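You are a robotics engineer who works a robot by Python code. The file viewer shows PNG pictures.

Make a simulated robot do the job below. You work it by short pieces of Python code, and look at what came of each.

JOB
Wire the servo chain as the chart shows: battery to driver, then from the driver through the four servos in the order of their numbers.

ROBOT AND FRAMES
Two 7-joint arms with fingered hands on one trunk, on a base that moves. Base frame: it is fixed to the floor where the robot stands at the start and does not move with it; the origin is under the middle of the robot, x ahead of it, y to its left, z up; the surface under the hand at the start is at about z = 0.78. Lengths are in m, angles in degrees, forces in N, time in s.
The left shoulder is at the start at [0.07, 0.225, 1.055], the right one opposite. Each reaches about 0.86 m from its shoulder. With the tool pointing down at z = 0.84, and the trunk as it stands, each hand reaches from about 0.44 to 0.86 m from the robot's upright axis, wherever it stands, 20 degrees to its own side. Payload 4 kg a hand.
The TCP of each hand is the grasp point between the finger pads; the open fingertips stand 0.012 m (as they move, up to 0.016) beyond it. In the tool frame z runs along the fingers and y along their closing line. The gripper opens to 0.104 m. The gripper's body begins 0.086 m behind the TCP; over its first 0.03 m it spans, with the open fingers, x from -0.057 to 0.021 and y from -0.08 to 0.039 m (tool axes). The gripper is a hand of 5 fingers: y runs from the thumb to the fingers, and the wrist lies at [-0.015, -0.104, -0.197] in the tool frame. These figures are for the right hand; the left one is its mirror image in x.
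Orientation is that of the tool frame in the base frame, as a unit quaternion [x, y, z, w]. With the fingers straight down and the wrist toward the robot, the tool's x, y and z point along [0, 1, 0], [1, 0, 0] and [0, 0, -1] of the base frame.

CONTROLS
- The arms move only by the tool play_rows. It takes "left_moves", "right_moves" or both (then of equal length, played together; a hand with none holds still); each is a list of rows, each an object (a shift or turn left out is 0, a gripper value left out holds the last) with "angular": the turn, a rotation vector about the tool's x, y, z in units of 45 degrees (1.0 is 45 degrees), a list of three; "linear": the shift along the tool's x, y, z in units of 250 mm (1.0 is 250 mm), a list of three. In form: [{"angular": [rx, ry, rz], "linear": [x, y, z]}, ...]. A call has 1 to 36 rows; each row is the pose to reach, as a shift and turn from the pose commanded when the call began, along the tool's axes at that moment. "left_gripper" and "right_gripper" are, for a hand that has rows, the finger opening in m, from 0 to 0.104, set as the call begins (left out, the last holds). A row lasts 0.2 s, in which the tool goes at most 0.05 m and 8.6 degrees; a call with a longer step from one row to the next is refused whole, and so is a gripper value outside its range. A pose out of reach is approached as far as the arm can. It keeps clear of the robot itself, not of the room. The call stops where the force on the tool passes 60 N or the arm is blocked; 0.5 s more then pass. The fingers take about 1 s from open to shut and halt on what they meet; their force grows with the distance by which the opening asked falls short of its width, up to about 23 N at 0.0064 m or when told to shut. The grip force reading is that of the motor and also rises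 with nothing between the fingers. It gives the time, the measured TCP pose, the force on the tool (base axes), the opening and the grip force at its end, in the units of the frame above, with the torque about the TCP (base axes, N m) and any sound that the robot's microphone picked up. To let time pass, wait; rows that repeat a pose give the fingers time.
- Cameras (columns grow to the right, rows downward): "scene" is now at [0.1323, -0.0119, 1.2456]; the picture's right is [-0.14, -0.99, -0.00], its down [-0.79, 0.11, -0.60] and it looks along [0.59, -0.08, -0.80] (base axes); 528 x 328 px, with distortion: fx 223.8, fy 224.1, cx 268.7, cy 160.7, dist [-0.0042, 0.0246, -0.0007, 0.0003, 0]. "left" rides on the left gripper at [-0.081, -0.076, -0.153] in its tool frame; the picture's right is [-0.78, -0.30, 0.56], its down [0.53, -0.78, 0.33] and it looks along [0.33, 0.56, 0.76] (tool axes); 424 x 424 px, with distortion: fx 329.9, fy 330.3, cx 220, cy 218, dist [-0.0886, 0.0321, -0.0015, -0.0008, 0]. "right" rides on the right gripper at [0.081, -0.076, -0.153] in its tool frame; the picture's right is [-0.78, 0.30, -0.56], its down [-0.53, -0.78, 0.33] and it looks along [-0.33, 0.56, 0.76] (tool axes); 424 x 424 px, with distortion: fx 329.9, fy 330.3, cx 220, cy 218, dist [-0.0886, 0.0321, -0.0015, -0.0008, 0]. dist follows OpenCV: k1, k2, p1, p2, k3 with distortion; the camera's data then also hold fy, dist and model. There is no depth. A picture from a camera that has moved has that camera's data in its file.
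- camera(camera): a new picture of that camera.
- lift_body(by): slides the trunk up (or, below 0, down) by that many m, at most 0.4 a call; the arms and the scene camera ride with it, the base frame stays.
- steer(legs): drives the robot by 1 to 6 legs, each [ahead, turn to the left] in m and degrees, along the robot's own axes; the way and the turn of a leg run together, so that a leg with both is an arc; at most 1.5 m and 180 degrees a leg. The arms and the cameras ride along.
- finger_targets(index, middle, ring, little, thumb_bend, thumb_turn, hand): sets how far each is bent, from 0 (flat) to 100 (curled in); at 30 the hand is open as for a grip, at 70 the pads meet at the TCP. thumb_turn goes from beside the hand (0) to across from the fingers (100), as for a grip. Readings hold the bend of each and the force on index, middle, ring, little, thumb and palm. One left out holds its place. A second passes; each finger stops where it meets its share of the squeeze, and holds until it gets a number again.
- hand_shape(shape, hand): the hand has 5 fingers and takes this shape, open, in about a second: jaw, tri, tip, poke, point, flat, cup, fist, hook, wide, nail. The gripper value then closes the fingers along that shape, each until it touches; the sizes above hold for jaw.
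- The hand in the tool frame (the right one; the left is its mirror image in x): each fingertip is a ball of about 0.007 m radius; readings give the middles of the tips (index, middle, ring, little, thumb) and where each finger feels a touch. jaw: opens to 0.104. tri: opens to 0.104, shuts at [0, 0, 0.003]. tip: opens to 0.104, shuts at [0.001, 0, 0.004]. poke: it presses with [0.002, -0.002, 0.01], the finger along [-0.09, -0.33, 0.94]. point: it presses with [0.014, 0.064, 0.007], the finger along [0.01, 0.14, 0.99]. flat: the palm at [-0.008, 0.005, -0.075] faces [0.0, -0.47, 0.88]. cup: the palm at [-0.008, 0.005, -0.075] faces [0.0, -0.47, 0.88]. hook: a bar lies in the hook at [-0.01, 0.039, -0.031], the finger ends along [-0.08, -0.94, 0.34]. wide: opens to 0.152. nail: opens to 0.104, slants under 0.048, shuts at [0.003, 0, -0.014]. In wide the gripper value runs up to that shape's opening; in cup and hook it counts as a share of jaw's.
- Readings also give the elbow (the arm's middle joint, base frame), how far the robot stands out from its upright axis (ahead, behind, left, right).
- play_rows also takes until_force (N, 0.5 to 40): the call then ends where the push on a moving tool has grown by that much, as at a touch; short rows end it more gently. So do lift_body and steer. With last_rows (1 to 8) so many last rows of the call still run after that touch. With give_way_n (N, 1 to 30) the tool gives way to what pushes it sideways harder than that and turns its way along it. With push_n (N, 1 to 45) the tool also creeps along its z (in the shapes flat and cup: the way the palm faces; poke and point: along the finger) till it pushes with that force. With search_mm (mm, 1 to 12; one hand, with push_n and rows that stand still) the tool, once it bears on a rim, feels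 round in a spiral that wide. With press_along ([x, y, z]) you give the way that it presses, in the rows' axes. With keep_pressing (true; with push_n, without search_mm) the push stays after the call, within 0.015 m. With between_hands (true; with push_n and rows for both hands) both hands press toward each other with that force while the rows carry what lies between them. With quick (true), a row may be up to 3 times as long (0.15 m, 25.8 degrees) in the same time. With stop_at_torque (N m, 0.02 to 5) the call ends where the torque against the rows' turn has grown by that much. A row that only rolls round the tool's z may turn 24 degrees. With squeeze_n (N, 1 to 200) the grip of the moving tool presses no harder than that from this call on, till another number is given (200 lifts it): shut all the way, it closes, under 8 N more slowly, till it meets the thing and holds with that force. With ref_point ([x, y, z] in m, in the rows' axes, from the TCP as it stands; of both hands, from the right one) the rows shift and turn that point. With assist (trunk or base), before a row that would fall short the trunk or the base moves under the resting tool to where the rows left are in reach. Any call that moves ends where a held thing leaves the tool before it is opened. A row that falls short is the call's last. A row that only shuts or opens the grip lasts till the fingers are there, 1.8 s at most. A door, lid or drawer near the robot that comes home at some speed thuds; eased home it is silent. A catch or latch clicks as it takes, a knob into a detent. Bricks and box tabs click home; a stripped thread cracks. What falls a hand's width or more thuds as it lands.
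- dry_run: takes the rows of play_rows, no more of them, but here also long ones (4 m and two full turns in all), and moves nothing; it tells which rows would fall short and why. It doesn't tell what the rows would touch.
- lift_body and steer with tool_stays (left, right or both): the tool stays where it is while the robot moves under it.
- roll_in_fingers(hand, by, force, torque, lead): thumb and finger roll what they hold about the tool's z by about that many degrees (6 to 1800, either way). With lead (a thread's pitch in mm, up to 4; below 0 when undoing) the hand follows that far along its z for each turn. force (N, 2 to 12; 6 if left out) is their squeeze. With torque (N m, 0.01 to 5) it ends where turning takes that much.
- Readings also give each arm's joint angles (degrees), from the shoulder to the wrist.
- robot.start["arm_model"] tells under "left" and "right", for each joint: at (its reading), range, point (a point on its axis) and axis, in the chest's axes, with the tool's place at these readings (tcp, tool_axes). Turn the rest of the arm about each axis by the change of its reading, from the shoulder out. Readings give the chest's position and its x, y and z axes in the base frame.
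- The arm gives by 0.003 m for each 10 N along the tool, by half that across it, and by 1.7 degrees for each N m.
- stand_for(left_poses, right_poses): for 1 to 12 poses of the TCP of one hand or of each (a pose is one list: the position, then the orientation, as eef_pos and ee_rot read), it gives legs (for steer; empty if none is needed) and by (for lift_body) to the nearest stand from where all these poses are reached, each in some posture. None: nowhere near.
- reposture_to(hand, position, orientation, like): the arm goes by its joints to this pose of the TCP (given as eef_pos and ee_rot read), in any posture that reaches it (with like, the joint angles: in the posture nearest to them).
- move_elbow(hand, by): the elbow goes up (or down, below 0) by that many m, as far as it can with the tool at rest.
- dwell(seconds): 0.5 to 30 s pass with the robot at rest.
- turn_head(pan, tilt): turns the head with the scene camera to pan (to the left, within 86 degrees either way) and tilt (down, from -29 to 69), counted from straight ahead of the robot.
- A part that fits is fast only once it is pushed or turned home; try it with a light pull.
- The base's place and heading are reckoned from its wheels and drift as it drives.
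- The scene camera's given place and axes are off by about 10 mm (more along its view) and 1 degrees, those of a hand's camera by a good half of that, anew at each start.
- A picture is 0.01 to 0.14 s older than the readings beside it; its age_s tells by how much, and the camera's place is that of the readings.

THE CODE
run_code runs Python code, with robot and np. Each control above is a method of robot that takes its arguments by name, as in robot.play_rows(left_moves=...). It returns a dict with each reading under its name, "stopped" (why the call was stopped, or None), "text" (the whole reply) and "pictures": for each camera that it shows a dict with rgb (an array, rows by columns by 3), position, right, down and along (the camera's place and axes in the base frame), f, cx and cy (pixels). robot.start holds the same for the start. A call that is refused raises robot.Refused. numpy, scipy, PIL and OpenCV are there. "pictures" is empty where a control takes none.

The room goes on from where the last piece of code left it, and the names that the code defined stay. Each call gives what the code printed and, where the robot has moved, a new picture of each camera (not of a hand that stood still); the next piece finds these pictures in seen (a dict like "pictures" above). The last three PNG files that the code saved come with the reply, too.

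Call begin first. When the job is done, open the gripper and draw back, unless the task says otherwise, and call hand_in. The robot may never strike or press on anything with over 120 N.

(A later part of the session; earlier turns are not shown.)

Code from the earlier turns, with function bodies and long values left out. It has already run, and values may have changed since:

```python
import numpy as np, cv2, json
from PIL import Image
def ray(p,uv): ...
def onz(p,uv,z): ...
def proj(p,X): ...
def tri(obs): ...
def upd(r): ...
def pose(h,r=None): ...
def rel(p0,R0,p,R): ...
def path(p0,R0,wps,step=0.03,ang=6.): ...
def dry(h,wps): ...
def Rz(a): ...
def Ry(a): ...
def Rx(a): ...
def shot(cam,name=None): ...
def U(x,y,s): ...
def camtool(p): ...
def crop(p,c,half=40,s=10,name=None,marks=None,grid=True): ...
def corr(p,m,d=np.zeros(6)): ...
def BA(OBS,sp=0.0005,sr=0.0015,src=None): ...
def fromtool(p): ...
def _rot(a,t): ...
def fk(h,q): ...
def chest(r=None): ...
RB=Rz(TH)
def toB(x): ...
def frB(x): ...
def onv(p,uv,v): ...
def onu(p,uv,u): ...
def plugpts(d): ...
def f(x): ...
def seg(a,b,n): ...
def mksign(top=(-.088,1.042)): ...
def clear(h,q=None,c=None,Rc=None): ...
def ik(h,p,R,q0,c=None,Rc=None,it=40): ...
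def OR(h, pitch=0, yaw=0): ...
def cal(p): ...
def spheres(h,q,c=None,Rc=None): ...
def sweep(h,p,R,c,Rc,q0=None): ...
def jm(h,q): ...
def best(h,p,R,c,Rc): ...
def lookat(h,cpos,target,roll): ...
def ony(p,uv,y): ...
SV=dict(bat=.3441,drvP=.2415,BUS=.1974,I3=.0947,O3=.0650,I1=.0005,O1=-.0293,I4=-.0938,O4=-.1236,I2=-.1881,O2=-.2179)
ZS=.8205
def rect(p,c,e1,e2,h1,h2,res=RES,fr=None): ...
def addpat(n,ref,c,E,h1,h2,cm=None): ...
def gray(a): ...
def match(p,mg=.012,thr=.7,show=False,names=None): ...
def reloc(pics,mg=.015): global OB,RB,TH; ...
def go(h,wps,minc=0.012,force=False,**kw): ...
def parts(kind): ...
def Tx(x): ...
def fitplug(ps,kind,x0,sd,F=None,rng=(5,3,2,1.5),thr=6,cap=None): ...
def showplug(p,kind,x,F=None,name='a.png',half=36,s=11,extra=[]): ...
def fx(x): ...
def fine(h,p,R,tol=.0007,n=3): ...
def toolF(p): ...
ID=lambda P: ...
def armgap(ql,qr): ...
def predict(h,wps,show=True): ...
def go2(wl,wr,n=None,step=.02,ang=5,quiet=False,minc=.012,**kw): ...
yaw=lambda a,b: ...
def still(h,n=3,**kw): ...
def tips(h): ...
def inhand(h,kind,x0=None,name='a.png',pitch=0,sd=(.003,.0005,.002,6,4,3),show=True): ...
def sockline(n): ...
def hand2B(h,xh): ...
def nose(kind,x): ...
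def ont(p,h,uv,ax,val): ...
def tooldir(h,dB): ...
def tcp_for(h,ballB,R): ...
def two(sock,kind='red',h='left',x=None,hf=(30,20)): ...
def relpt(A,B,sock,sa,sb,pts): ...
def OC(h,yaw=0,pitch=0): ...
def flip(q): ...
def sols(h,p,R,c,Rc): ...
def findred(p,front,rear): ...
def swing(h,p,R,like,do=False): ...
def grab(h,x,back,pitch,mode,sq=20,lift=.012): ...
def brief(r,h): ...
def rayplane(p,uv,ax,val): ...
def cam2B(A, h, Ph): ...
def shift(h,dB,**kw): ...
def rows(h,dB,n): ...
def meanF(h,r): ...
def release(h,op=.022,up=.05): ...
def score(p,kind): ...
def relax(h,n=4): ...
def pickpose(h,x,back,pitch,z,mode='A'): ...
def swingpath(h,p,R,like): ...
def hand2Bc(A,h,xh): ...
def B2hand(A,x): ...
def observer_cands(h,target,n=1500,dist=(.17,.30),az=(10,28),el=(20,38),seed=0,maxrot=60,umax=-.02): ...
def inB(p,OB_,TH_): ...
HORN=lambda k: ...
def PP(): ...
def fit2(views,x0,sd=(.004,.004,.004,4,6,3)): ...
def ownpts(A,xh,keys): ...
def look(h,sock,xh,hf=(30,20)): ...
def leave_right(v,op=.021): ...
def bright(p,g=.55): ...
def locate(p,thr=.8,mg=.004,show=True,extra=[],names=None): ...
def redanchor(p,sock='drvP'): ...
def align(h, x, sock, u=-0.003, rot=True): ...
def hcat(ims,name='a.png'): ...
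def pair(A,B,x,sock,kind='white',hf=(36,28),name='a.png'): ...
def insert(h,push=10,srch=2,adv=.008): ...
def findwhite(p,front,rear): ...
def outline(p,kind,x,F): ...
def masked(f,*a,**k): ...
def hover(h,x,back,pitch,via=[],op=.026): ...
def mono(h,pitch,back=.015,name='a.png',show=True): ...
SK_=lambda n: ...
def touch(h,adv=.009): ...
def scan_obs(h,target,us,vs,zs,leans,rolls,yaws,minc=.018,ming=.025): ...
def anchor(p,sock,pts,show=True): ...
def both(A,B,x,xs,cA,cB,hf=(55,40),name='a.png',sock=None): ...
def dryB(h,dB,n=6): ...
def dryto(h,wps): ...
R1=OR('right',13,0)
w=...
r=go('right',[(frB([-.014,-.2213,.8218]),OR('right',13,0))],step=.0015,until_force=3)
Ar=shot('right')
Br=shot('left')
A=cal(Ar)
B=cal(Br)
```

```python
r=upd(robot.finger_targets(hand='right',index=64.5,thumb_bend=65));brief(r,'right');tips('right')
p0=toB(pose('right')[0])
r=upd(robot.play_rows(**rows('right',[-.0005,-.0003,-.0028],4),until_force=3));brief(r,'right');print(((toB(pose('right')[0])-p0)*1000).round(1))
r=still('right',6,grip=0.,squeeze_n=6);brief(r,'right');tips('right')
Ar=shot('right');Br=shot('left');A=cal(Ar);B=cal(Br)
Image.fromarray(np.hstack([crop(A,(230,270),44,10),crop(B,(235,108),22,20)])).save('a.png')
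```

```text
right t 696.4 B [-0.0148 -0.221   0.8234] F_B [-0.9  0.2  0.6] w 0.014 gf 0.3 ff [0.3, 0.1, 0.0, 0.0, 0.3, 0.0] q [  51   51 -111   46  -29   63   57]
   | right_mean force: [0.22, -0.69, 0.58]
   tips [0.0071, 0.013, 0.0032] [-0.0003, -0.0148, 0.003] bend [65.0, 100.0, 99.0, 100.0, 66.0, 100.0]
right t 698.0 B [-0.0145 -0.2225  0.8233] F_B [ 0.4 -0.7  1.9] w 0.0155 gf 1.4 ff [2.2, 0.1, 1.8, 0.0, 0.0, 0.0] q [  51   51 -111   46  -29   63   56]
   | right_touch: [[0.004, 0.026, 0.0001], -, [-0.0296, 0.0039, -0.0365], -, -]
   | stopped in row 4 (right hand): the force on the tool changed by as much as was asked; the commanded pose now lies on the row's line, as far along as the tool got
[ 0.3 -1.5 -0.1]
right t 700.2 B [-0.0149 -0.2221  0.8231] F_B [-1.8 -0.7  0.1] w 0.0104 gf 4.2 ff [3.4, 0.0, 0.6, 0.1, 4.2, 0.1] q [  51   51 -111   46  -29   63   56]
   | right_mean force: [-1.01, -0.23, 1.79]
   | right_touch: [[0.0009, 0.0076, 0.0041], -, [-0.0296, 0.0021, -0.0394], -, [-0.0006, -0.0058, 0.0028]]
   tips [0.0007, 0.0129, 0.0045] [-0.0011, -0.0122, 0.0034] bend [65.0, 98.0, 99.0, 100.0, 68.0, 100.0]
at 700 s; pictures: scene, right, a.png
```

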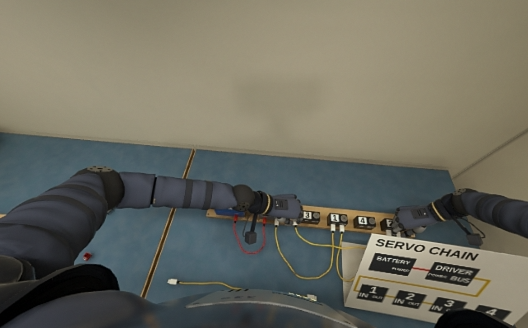

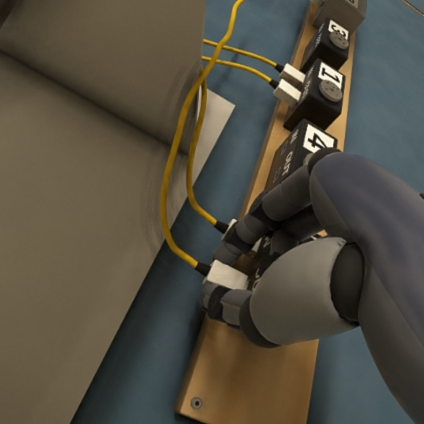

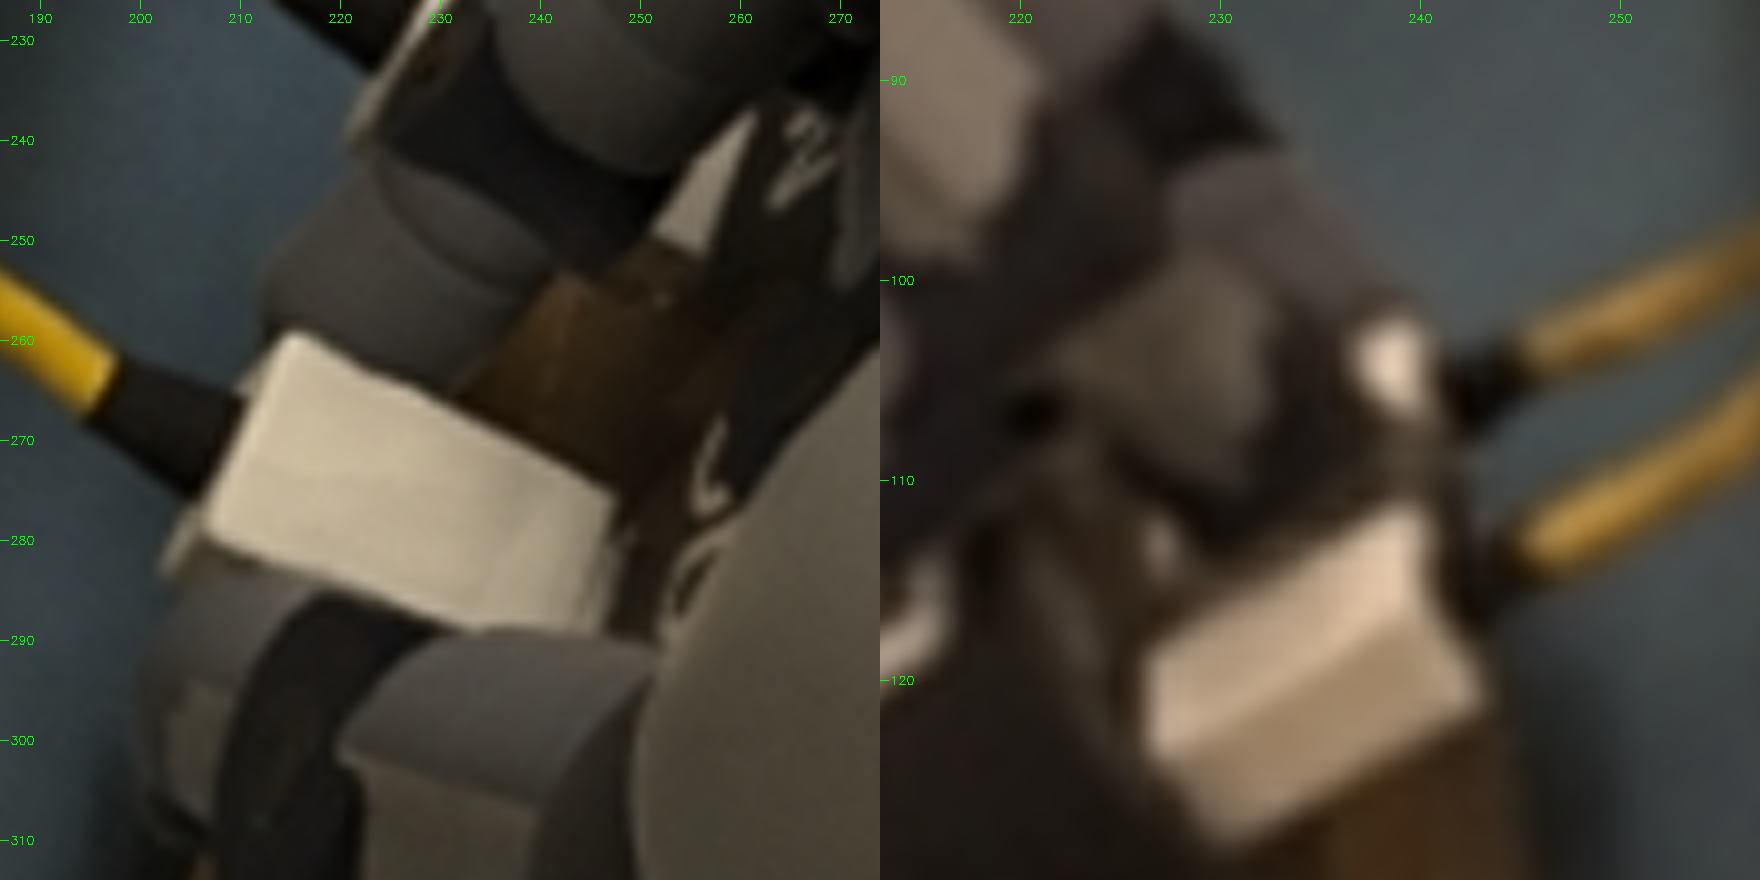

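```python
p0=toB(pose('right')[0])
r=still('right',4,grip=0.,squeeze_n=15);brief(r,'right');tips('right')
ft=r['right_fingertips']
if ft[0][1]-ft[4][1]>.02:
    r=upd(robot.play_rows(**rows('right',[.001,0,.0012],3)));brief(r,'right')
    r=still('right',10,push_n=11,press_along=tooldir('right',[1,0,0]));brief(r,'right');print('   moved',((toB(pose('right')[0])-p0)*1000).round(1))
    print([l for l in r['text'].split('\n') if 'heard' in l or 'right_torque' in l])
Ar=shot('right');Br=shot('left');A=cal(Ar);B=cal(Br)
Image.fromarray(np.hstack([crop(A,(230,270),44,10),crop(B,(235,108),22,20)])).save('a.png')
```

```text
right t 701.5 B [-0.0158 -0.2229  0.822 ] F_B [-0.7 -0.8  1.6] w 0.0082 gf 15.4 ff [14.3, 0.0, 0.0, 0.0, 15.9, 0.0] q [  51   51 -111   46  -29   63   57]
   | right_mean force: [-1.9, -0.94, 0.37]
   | right_touch: [[0.0011, 0.0071, 0.0041], -, -, -, [-0.0021, -0.007, 0.0037]]
   tips [0.001, 0.0109, 0.0037] [-0.0017, -0.0115, 0.0033] bend [66.0, 100.0, 100.0, 100.0, 68.0, 100.0]
right t 702.5 B [-0.013  -0.2237  0.823 ] F_B [-2.5 -2.3  0.9] w 0.0072 gf 14.6 ff [12.6, 0.0, 0.0, 0.0, 16.2, 0.1] q [  51   51 -111   46  -29   63   57]
   | right_touch: [[0.0038, 0.0073, 0.0044], -, -, -, [-0.0017, -0.0069, 0.0027]]
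right t 705.0 B [-0.0094 -0.2231  0.8226] F_B [-8.9 -3.6  1.9] w 0.0069 gf 14.9 ff [12.7, 0.0, 0.0, 0.1, 14.8, 0.0] q [  51   50 -111   44  -29   64   57]
   | right_mean force: [-7.73, -3.92, 1.11]
   | right_touch: [[0.0069, 0.0071, 0.0046], -, -, -, [0.0009, -0.0073, 0.0027]]
   | heard: snap
   moved [ 5.5 -1.  -0.5]
['right_torque: [-0.01, 0.03, -0.05]', 'heard: snap']
at 705 s; pictures: scene, right, a.png
```

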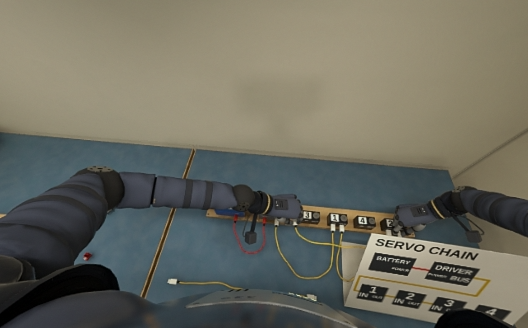

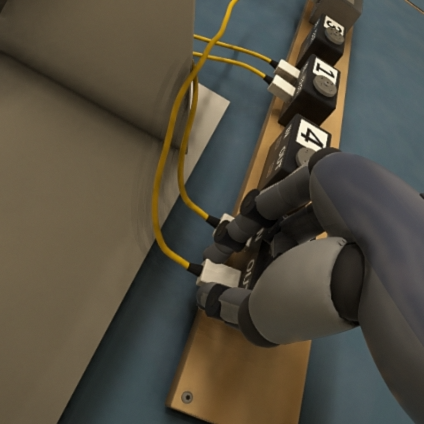

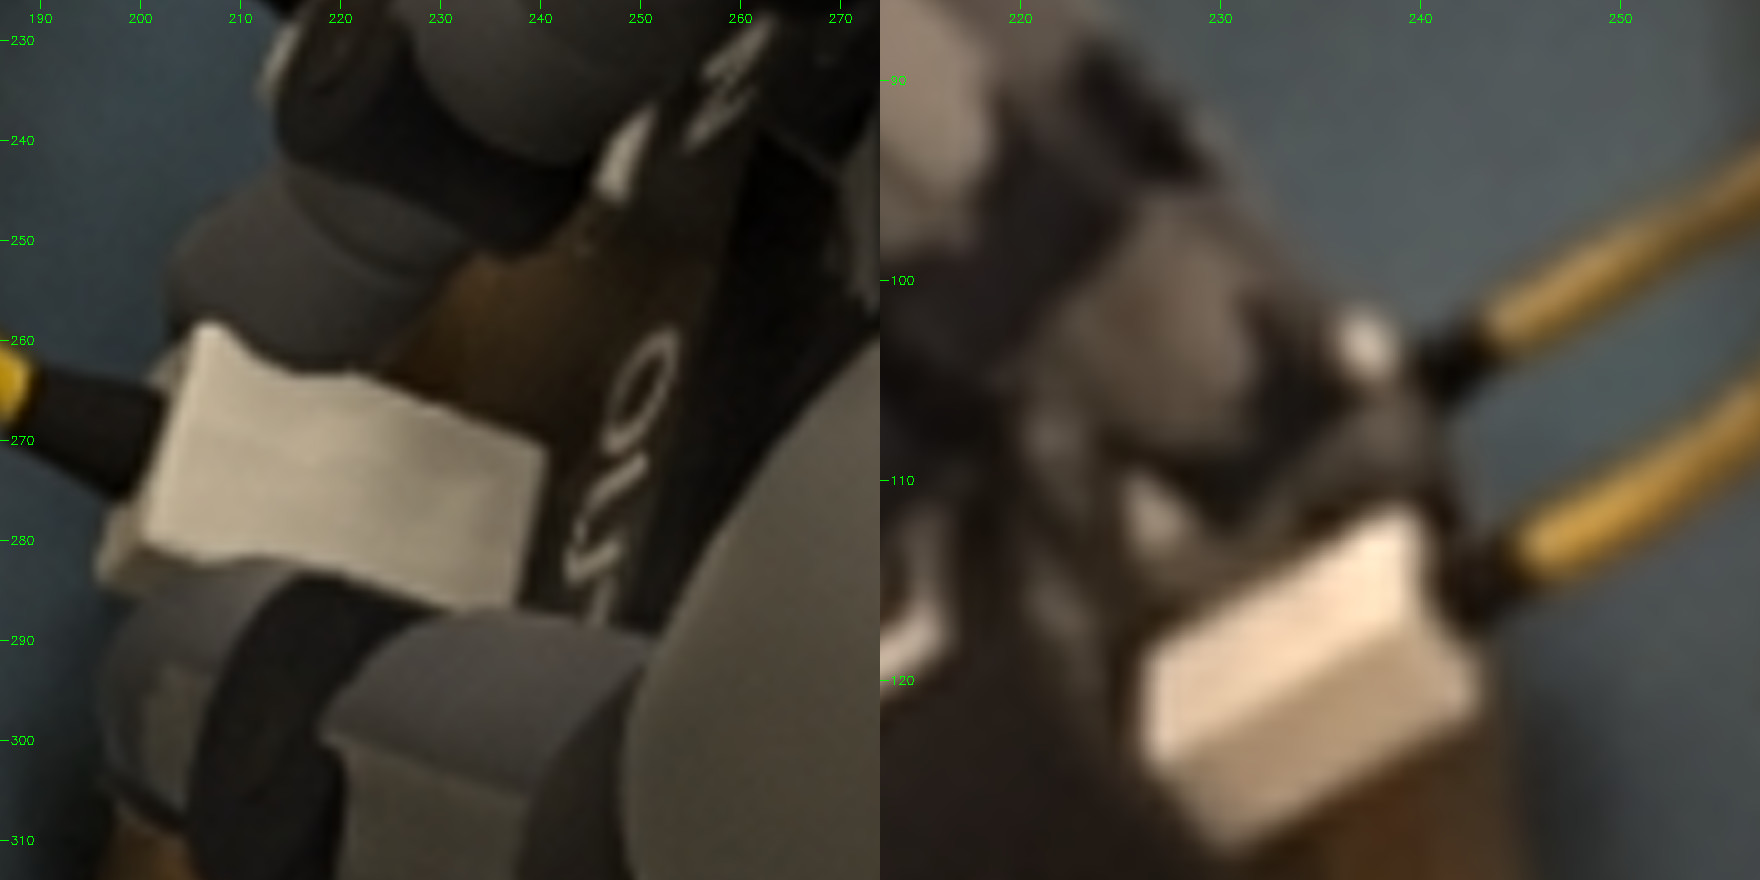

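```python
relax('right',n=2)
r=still('right',4,grip=.015,squeeze_n=200);brief(r,'right')
b=toB(pose('right')[0])
w=[(frB([b[0]-.001,b[1],b[2]+.008]),OR('right',14,0)),(frB([b[0]-.002,b[1],b[2]+.018]),OR('right',17,0)),(frB([-.012,b[1],.862]),OR('right',22,0))]
r=go('right',w,step=.004,ang=2,until_force=5)
if not r['stopped']: r=go('right',[(frB([-.008,b[1],.94]),OR('right',22,0))],step=.015)
A=cal(shot('right'));B=cal(shot('left'))
Image.fromarray(np.hstack([A['rgb'],B['rgb']])).resize((1696,848),Image.LANCZOS).save('a.png')
```

```text
F [-4.5 -2.1 -0.6] [-0.0117 -0.222   0.8221]
right t 709.5 B [-0.0116 -0.2217  0.8223] F_B [-0.6 -2.   0.5] w 0.013 gf 0.0 ff [2.1, 0.0, 0.0, 0.0, 0.0, 0.0] q [  51   51 -111   45  -29   64   57]
   | right_mean force: [-0.44, -1.21, 0.49]
   | right_touch: [[0.0026, 0.0246, 0.001], -, -, -, -]
right t 712.3 B [-0.0119 -0.223   0.8634] F_B [-0.3  0.3 -0.3] w 0.0121 gf 0.0 ff [0.0, 0.0, 0.0, 0.1, 0.0, 0.0] q [  57   51 -114   46  -32   72   67]
   err [ 0.314  -1.3438  1.4079] 0.45
   clear {'cam': 0.04, 'stalk': 0.057}
right t 714.0 B [-0.0061 -0.221   0.9391] F_B [-0.1  0.4  0. ] w 0.0121 gf 0.1 ff [0.0, 0.0, 0.1, 0.1, 0.0, 0.1] q [  68   61 -115   63  -39   73   76]
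   err [ 1.7503  0.9179 -0.8921] 0.26
at 714 s; pictures: scene, right, a.png
```

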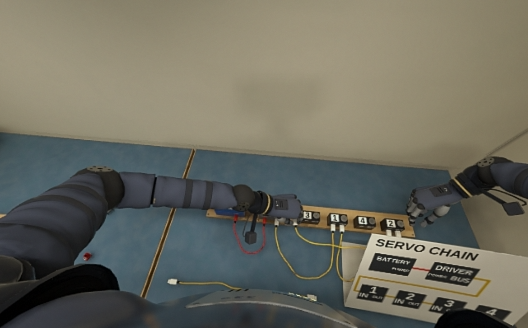

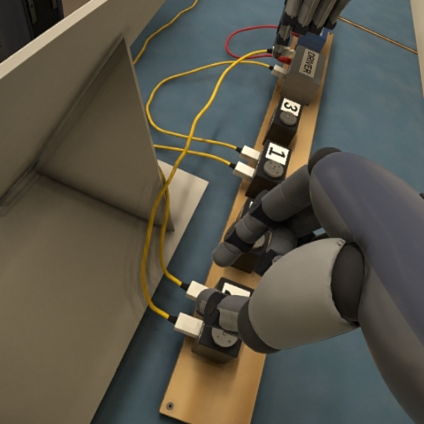

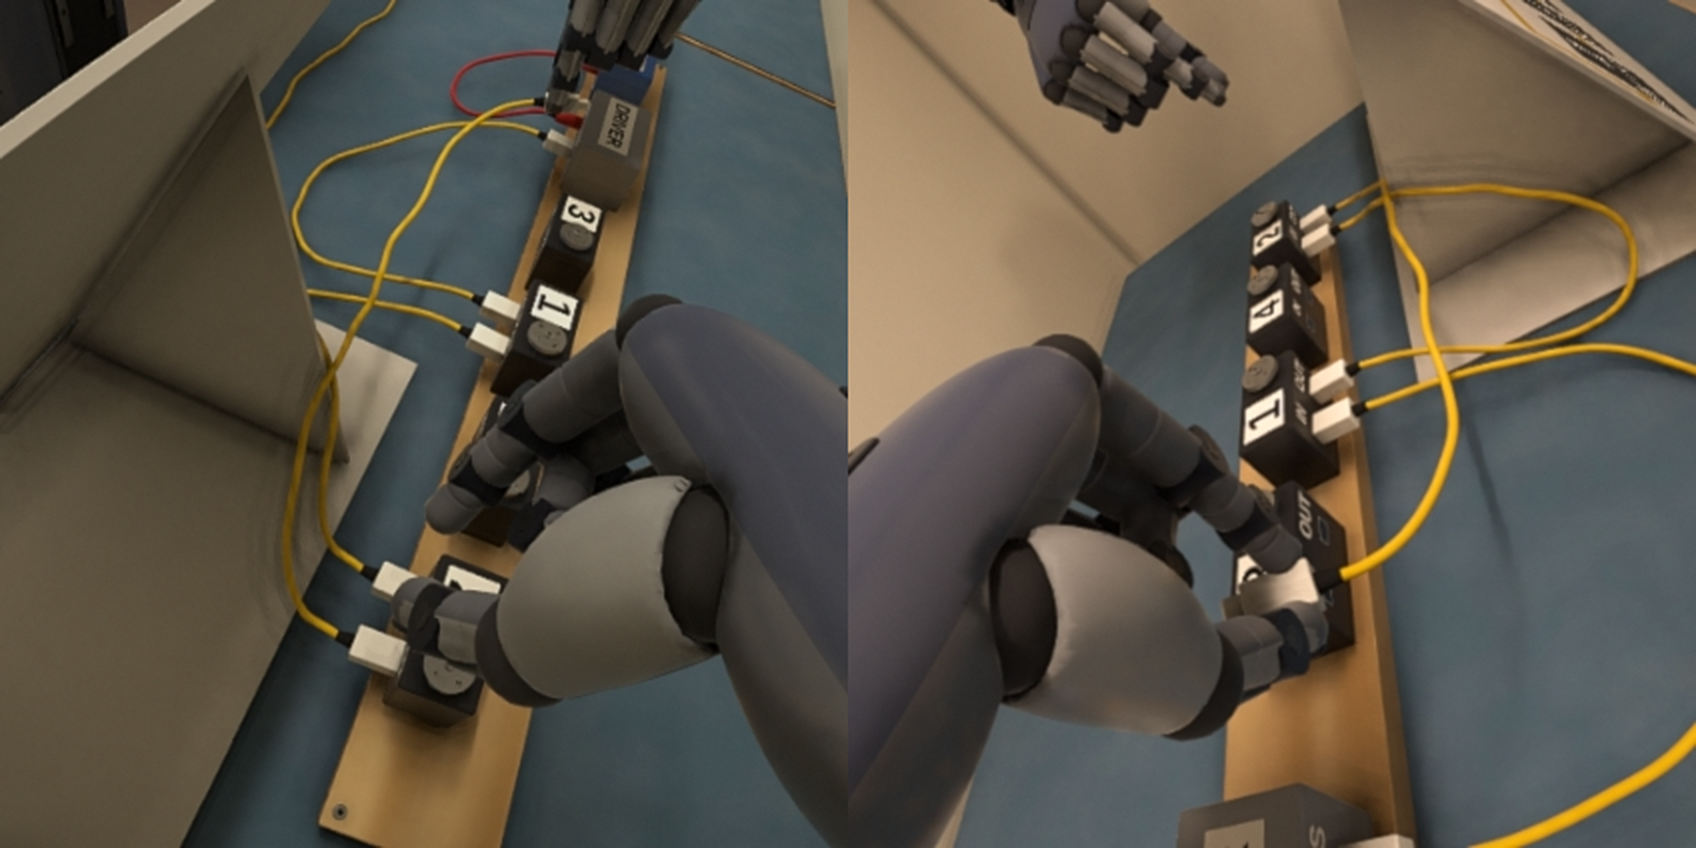

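```python
r=go('left',[(frB([-.033,.11,.885]),OR('left',13,0)),(frB([-.033,.09,.875]),OR('left',13,0)),(frB([-.033,.09,.85]),OR('left',13,0))],step=.008,ang=3,until_force=4)
C=scan_obs('right',np.array([-.01,.0947,.822]),[-.03,-.01,.01,.03],[-.08,-.05,-.025,0],[.88,.9],[0,8,16],[0,10,20,30],[-15,-8,0,8])
```

```text
left t 718.0 B [-0.0328  0.0895  0.8506] F_B [-0.2  0.3  0. ] w 0.0052 gf 10.6 ff [10.4, 0.0, 0.1, 0.0, 10.5, 0.1] q [  50    8 -102   71   89  -34  -34]
   | left_touch: [[-0.0011, 0.0055, 0.0043], -, -, -, [-0.0009, -0.0086, 0.0038]]
   err [ 0.2661 -0.4465  0.6079] 0.39
[ 0.3  35.24  9.94] (0.03, 0, 0.9, 0, 30, 0) [126. 237.] 0.023 0.032
[ 0.3  33.6   6.93] (0.03, 0, 0.9, 0, 30, 8) [135. 236.] 0.037 0.031
[ 0.29 40.77  7.95] (0.03, 0, 0.88, 8, 20, -8) [149. 213.] 0.026 0.029
[ 0.32 30.89 10.4 ] (0.01, -0.025, 0.9, 0, 30, 8) [160. 237.] 0.02 0.053
[ 0.32 32.68  9.01] (0.03, -0.025, 0.9, 0, 30, 0) [132. 222.] 0.023 0.056
[ 0.32 31.15  6.3 ] (0.03, -0.025, 0.9, 0, 30, 8) [143. 224.] 0.037 0.055
[ 0.29 41.82  9.36] (0.01, 0, 0.88, 16, 20, -15) [172. 230.] 0.021 0.027
[ 0.3  36.33  4.63] (0.03, 0, 0.9, 8, 30, 0) [141. 248.] 0.04 0.033
at 718 s; pictures: scene, left
```

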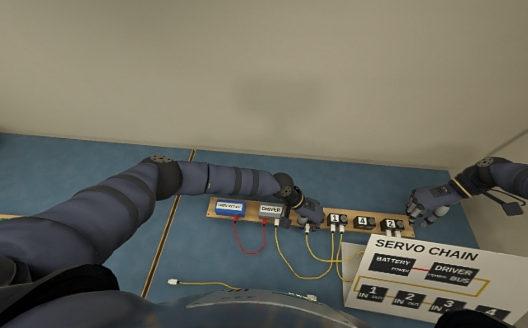

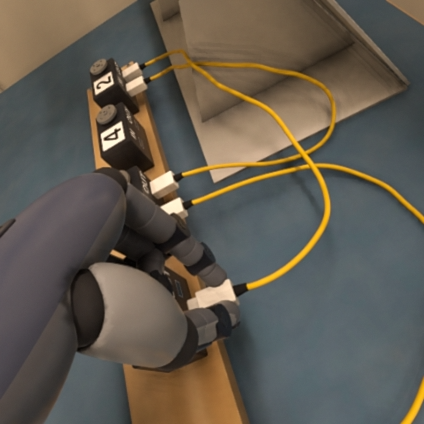

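```python
t=C[4]
r=go('right',[(frB([.025,-.12,.95]),RB*Rx(10)*RB.inv()*OR('right',14,0)),(frB([.03,-.05,.93]),RB*Rx(25)*RB.inv()*OR('right',4,0)),(t[5],t[6])],step=.015,ang=4)
Ar=shot('left');Br=shot('right');A=cal(Ar);B=locate(Br,mg=.008)
cB=proj(B,frB([-.012,.085,.83]))[0]
Image.fromarray(np.hstack([crop(A,(205,300),44,10,marks=[proj(A,frB(sockline(s))) for s in('I3','O3')]),crop(B,cB,40,11,marks=[proj(B,frB(sockline(s))) for s in('I3','O3')])])).save('a.png')
```

```text
right t 721.5 B [ 0.0285 -0.0261  0.8978] F_B [0.8 0.6 0.2] w 0.0121 gf 0.0 ff [0.0, 0.0, 0.0, 0.0, 0.0, 0.1] q [ 47  53 -98  69 -12  58  46]
   err [-1.3373 -1.2711 -2.1921] 0.2
   clear {'fore': 0.046, 'cam': 0.021, 'stalk': 0.042}
t3:0.88(0.2,-0.2) t1:0.98(0.2,-0.1) 
  loc [-0.1  0.1  0.1] [-0.   -0.    0.03] res [-0.1 -0.   0.1  0. ]
at 722 s; pictures: scene, right, a.png
```

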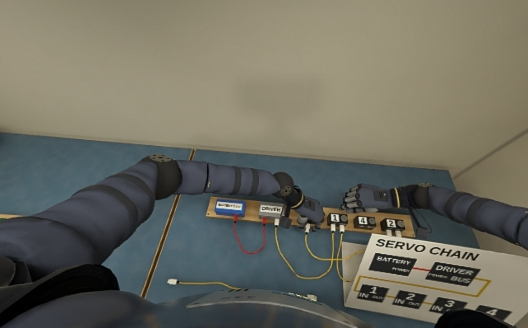

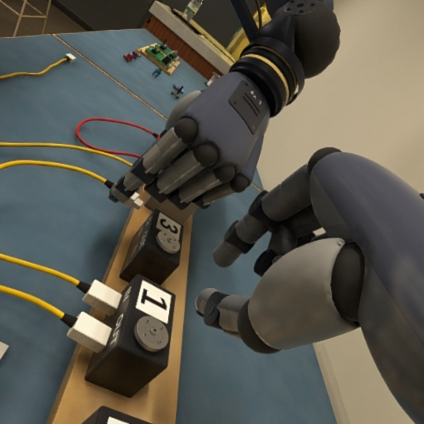

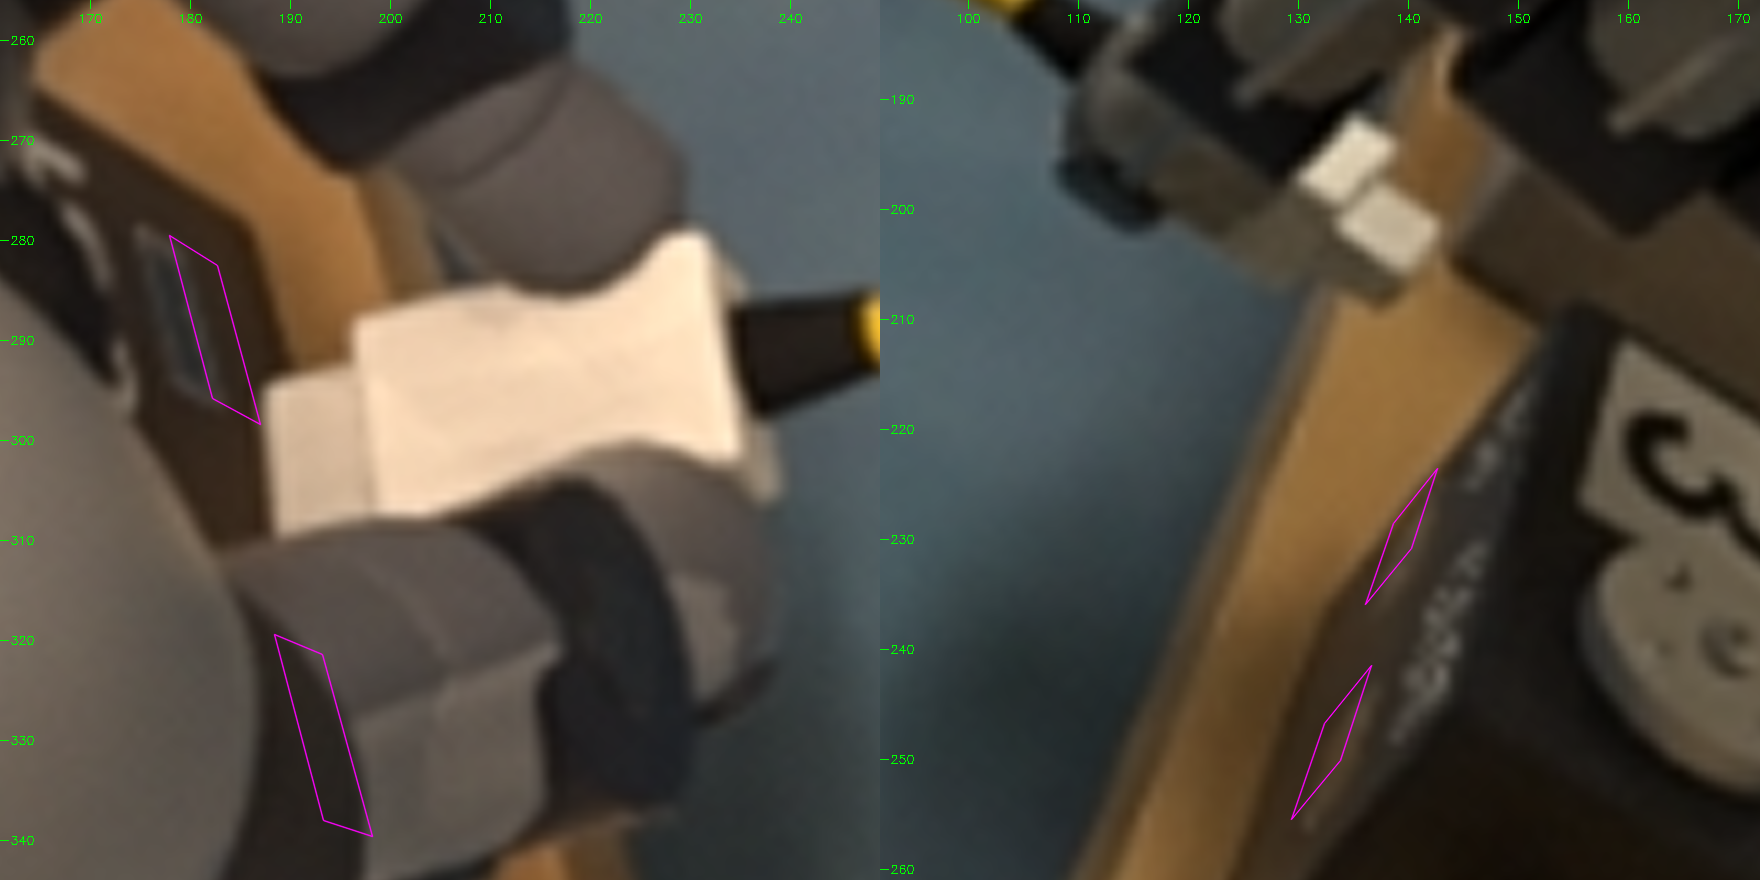

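```python
A=locate(Ar,names=['none'],extra=[('O',SK_('O3'),np.array([178.7,288.3]))]*2)
oA=dict(FR=(196,288),RR=(231,278.5),bRR=(235.5,283),bRL=(239.5,305.5),nR=(187.3,294.5))
oB=dict(FL=(139,194),nL=(143,201.8),nR=(140,206.3),bnR=(137,208.7))
x=fit2([(A,oA,.5),(B,oB,.7)],np.array([-.022,.093,.845,-7,0,0]),sd=(.004,.004,.004,8,4,3));print(fx(x),nose('white',x)*1000)
xh=B2hand(A,x);print(fx(xh))
both(A,B,x,None,(205,300),cB,hf=(44,40),sock='O3')
```

```text
loc [-1.8  0.9 -1. ] [ 0.05  0.09 -0.01] res [0. 0. 0. 0.]
  res [-0.5 -0.  -0.1 -0.1  0.3 -0.2 -0.1  0.4 -0.8  0.3 -0.6  0.3 -0.1 -0.9 -1.3 -1.1 -0.9  0.8]
pos [-21.2  90.9 845.6] ypr [-10.1  -1.    0.7] [-14.514   89.6857 845.7188]
pos [13.4  1.8 -0.3] ypr [-10.6 -13.6   3.1]
at 722 s; pictures: a.png
```

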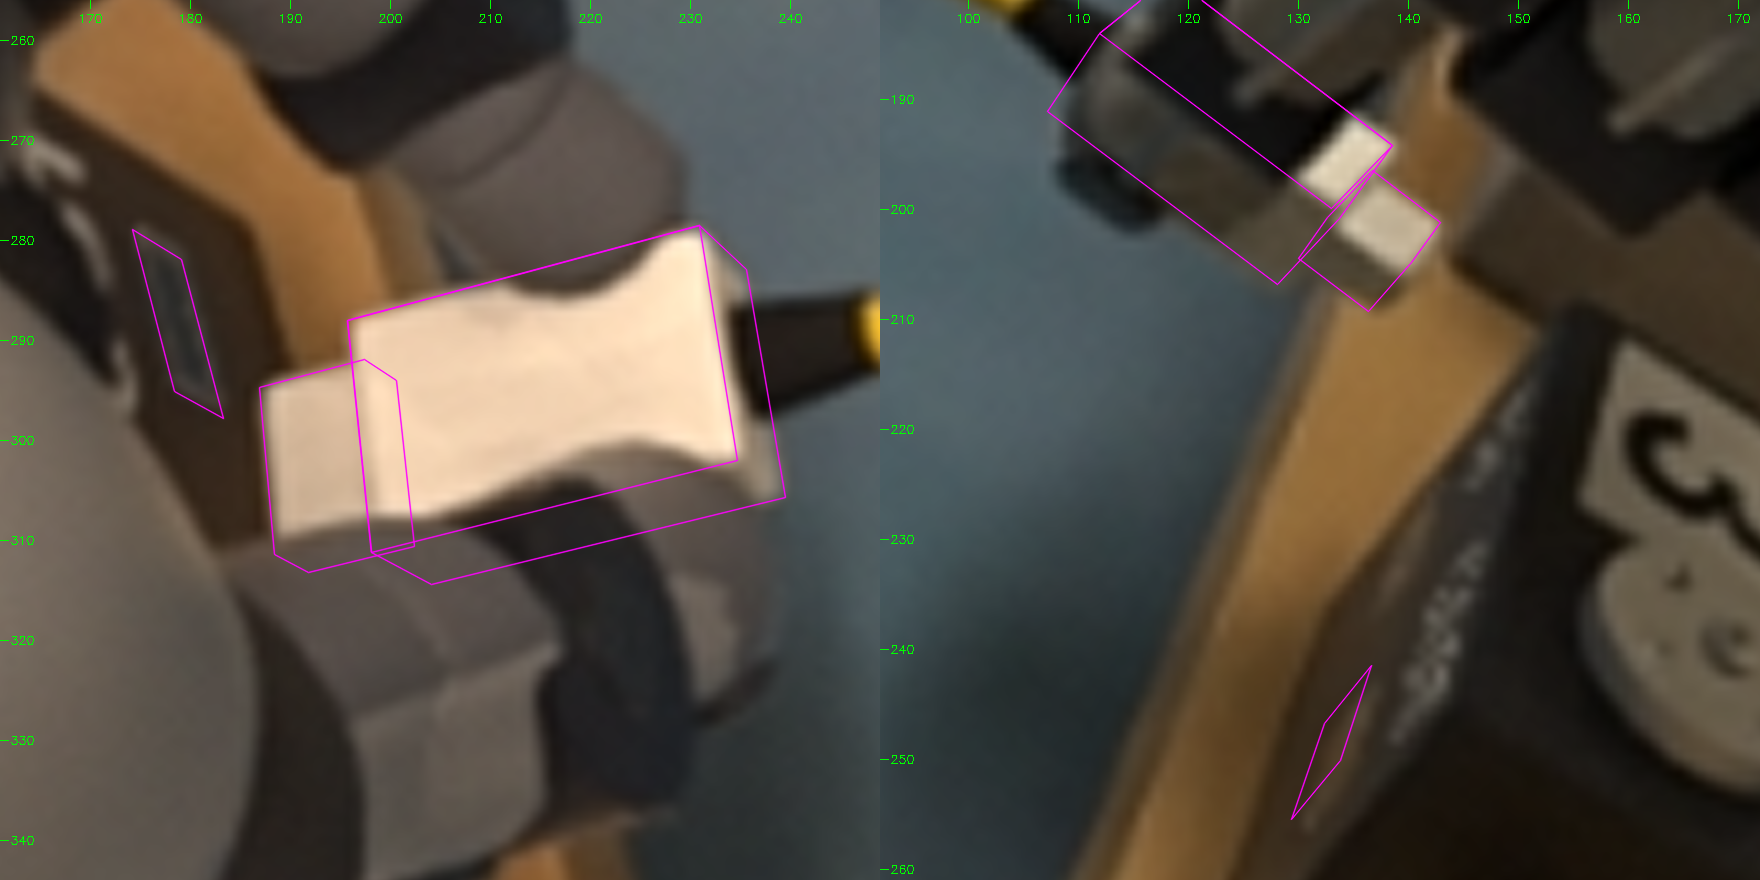

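```python
x_=x.copy();x_[3]=-7;x_[4]=0;x_[5]=0
tp,tR=pose('left');n=nose('white',x);dR=Rz(7)
p1=frB([-.0045,SV['I3'],ZS])+dR.apply(tp-frB(n));R1=dR*tR;print(toB(p1))
r=go('left',[(p1+RB.apply([-.002,0,.022]),R1),(p1,R1)],step=.004,ang=2,until_force=2.5);print(fine('left',p1,R1))
Ar=shot('left');Br=shot('right');A=cal(Ar);B=locate(Br,mg=.008)
cB=proj(B,frB([-.012,.085,.822]))[0]
Image.fromarray(np.hstack([crop(A,(205,290),44,10,marks=[proj(A,frB(sockline(s))) for s in('I3','O3')]),crop(B,cB,31,14,marks=[proj(B,frB(sockline(s))) for s in('I3','O3')])[np.r_[0:868,[867]*12]]])).save('a.png')
```

```text
[-0.0223  0.0926  0.8253]
left t 724.0 B [-0.0215  0.094   0.8247] F_B [-0.3 -0.4 -0.4] w 0.0056 gf 10.1 ff [10.9, 0.0, 0.1, 0.0, 10.9, 0.0] q [  47    9 -101   68   87  -30  -30]
   | left_touch: [[-0.0036, 0.0055, 0.0039], -, -, -, [-0.0016, -0.0083, 0.0039]]
   err [ 0.6361  1.5349 -0.5812] 0.36
[-1.0639 -0.7651 -0.6812]
t1:0.98(0.2,0.1) 
  loc [0.  0.1 0.1] [ 0. -0. -0.] res [ 0. -0.]
at 726 s; pictures: scene, left, a.png
```

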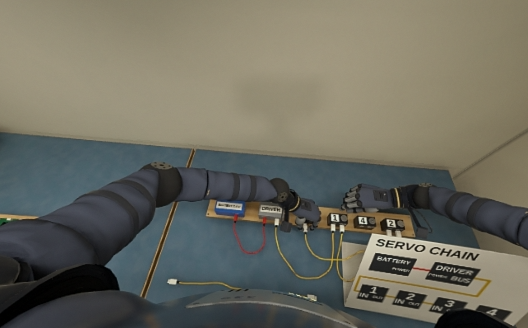

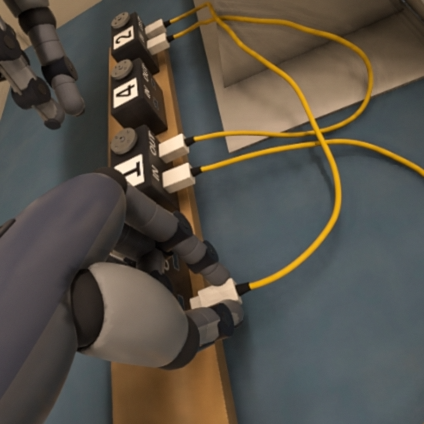

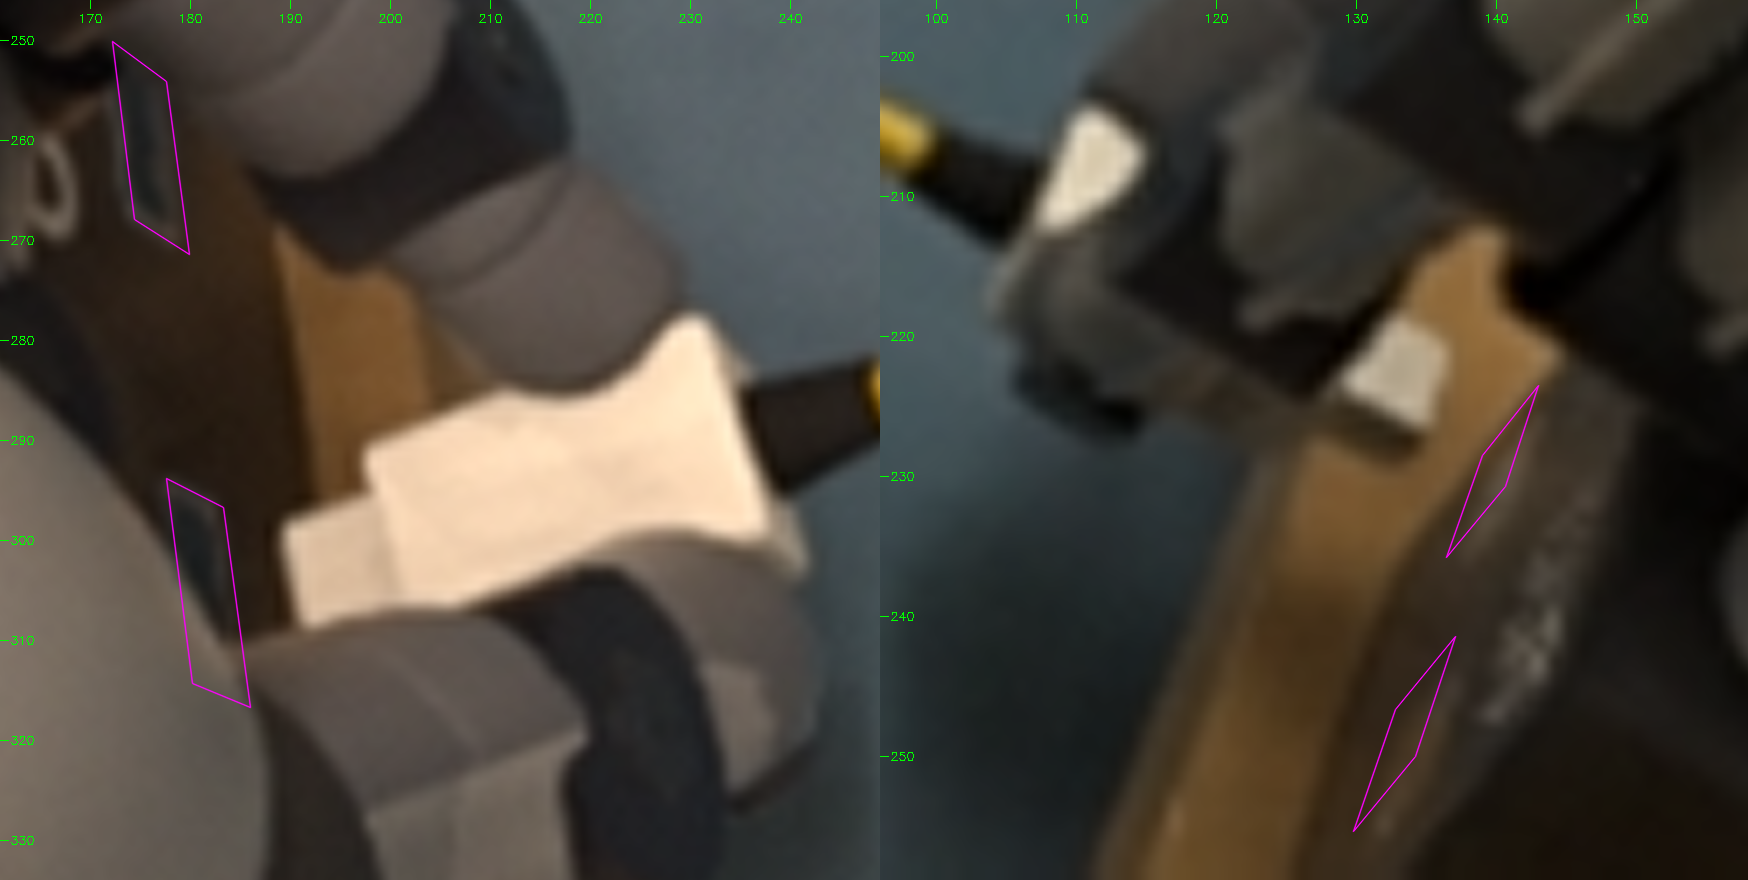

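```python
A=locate(Ar,names=['none'],extra=[('O',SK_('O3'),np.array([175.3,261.3]))]*2)
oA=dict(FR=(197,290.7),RR=(231,277),bRR=(236.3,282.5),bRL=(242,303),nR=(189,298.5))
oB=dict(RL=(110.7,203),RR=(107,212.3),nL=(136.7,221),nR=(135.3,226.7),bnR=(133,229))
x=fit2([(A,oA,.5),(B,oB,.7)],np.array([-.012,.096,.82,5,0,0]),sd=(.004,.004,.004,8,4,3));print(fx(x),nose('white',x)*1000)
xh=B2hand(A,x);print(fx(xh))
both(A,B,x,None,(205,290),cB,hf=(44,31),sock='I3')
```

```text
loc [-0.4 -0.2 -0.1] [-0.01  0.02 -0.01] res [ 0. -0.  0. -0.]
  res [-0.1 -0.  -0.   0.1 -1.1 -0.5 -0.3  0.8 -0.7  0.2 -1.  -0.2 -0.7 -1.  -0.8 -1.3 -1.4  0.  -1.5  1.2]
pos [-13.2  97.  819.5] ypr [ 4.3 -1.9  4. ] [ -6.4276  97.4777 819.6847]
pos [13.6  2.9 -2.3] ypr [ -3.2 -14.2   4.7]
at 726 s; pictures: a.png
```

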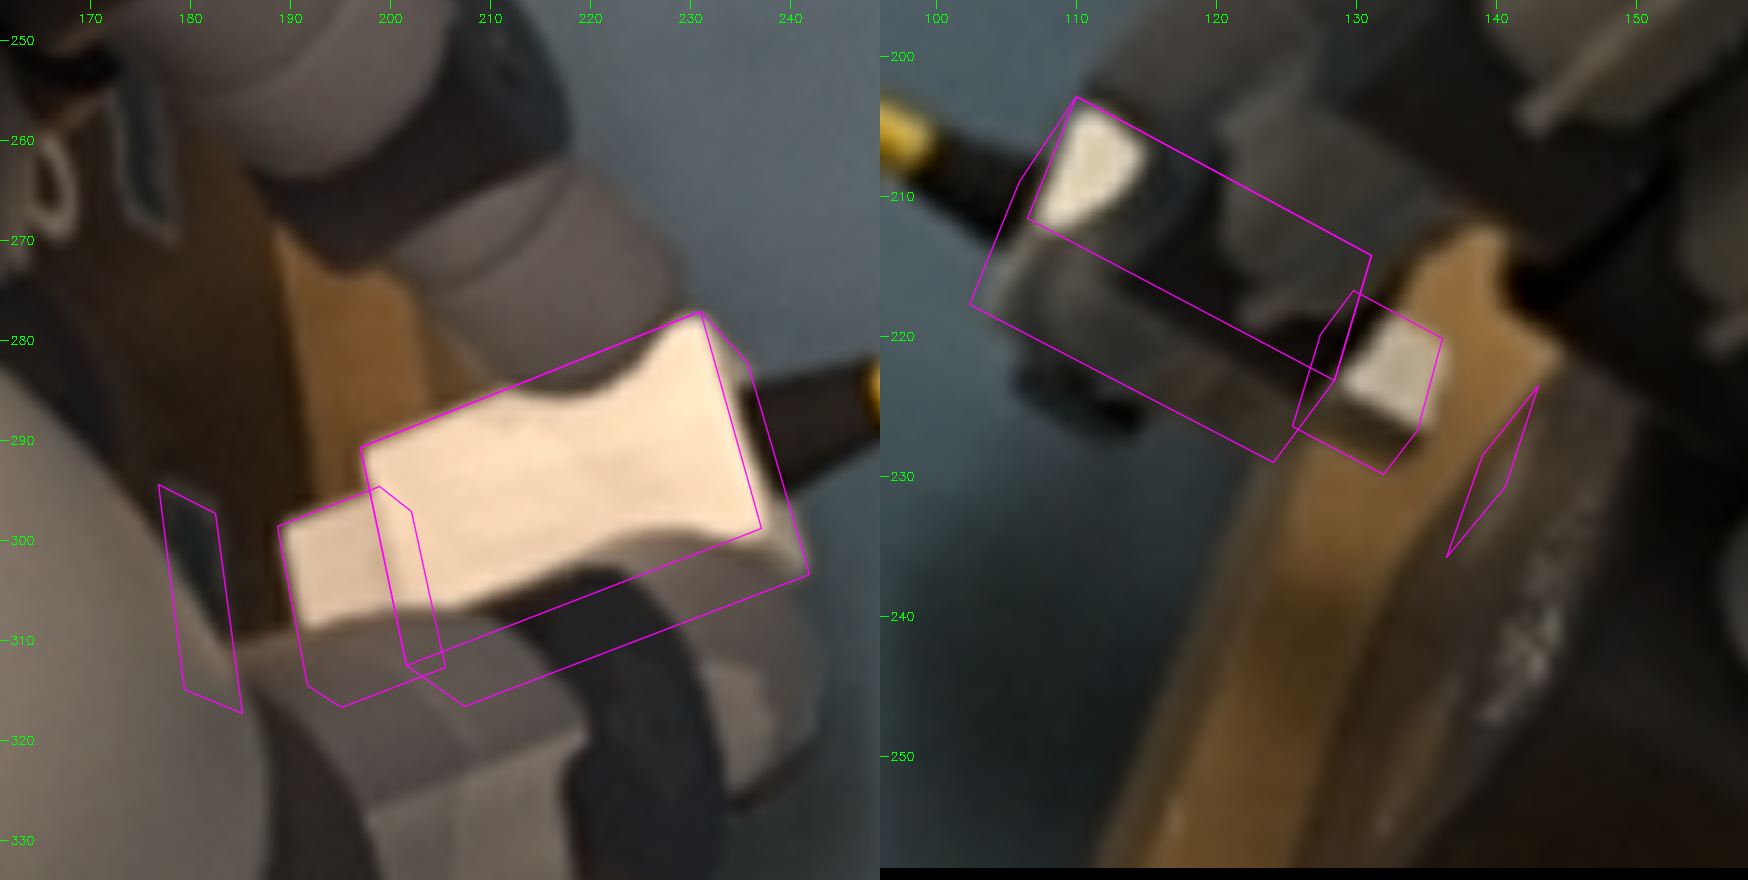

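```python
tp,tR=pose('left');n=nose('white',x);dR=Rz(-5)
p1=frB([-.003,SV['I3']-.0002,ZS-.0002])+dR.apply(tp-frB(n));R1=dR*tR;print(toB(p1))
r=go('left',[(p1,R1)],step=.002,ang=1.5,until_force=2.5,squeeze_n=15);print(fine('left',p1,R1))
r=touch('left',.008)
Ar=shot('left');Br=shot('right');A=cal(Ar);B=locate(Br,mg=.008)
Image.fromarray(np.hstack([crop(A,(205,290),44,10),crop(B,cB,31,14,marks=[proj(B,frB(sockline(s))) for s in('I3','O3')])[np.r_[0:868,[867]*12]]])).save('a.png')
```

```text
[-0.0205  0.0905  0.8252]
left t 726.8 B [-0.02    0.0895  0.8263] F_B [-0.1 -0.3 -0.1] w 0.0045 gf 10.3 ff [8.7, 0.0, 0.5, 0.0, 8.7, 0.0] q [  47    7 -100   65   91  -33  -39]
   | left_touch: [[-0.0012, 0.0035, 0.004], -, [0.0305, 0.0198, -0.0274], -, [-0.0005, -0.0096, 0.0041]]
   err [ 0.6153 -0.9483  1.0847] 0.3
[-0.9847 -1.0483  0.7847]
left t 730.7 B [-0.0177  0.0896  0.8259] F_B [-1.4 -1.   0.7] w 0.0052 gf 10.3 ff [11.5, 0.1, 0.0, 0.0, 11.2, 0.0] q [  47    7 -100   65   90  -33  -38]
   | left_touch: [[0.0, 0.0043, 0.0034], -, -, -, [-0.0002, -0.0096, 0.0033]]
   | stopped in row 6 (left hand): the force on the tool changed by as much as was asked; the commanded pose now lies on the row's line, as far along as the tool got
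   moved [ 3.9 -0.  -0.1]
t1:0.98(0.7,0.9) 
  loc [0.5 0.2 0.4] [ 0.02 -0.02 -0.02] res [ 0. -0.]
at 731 s; pictures: scene, left, a.png
```

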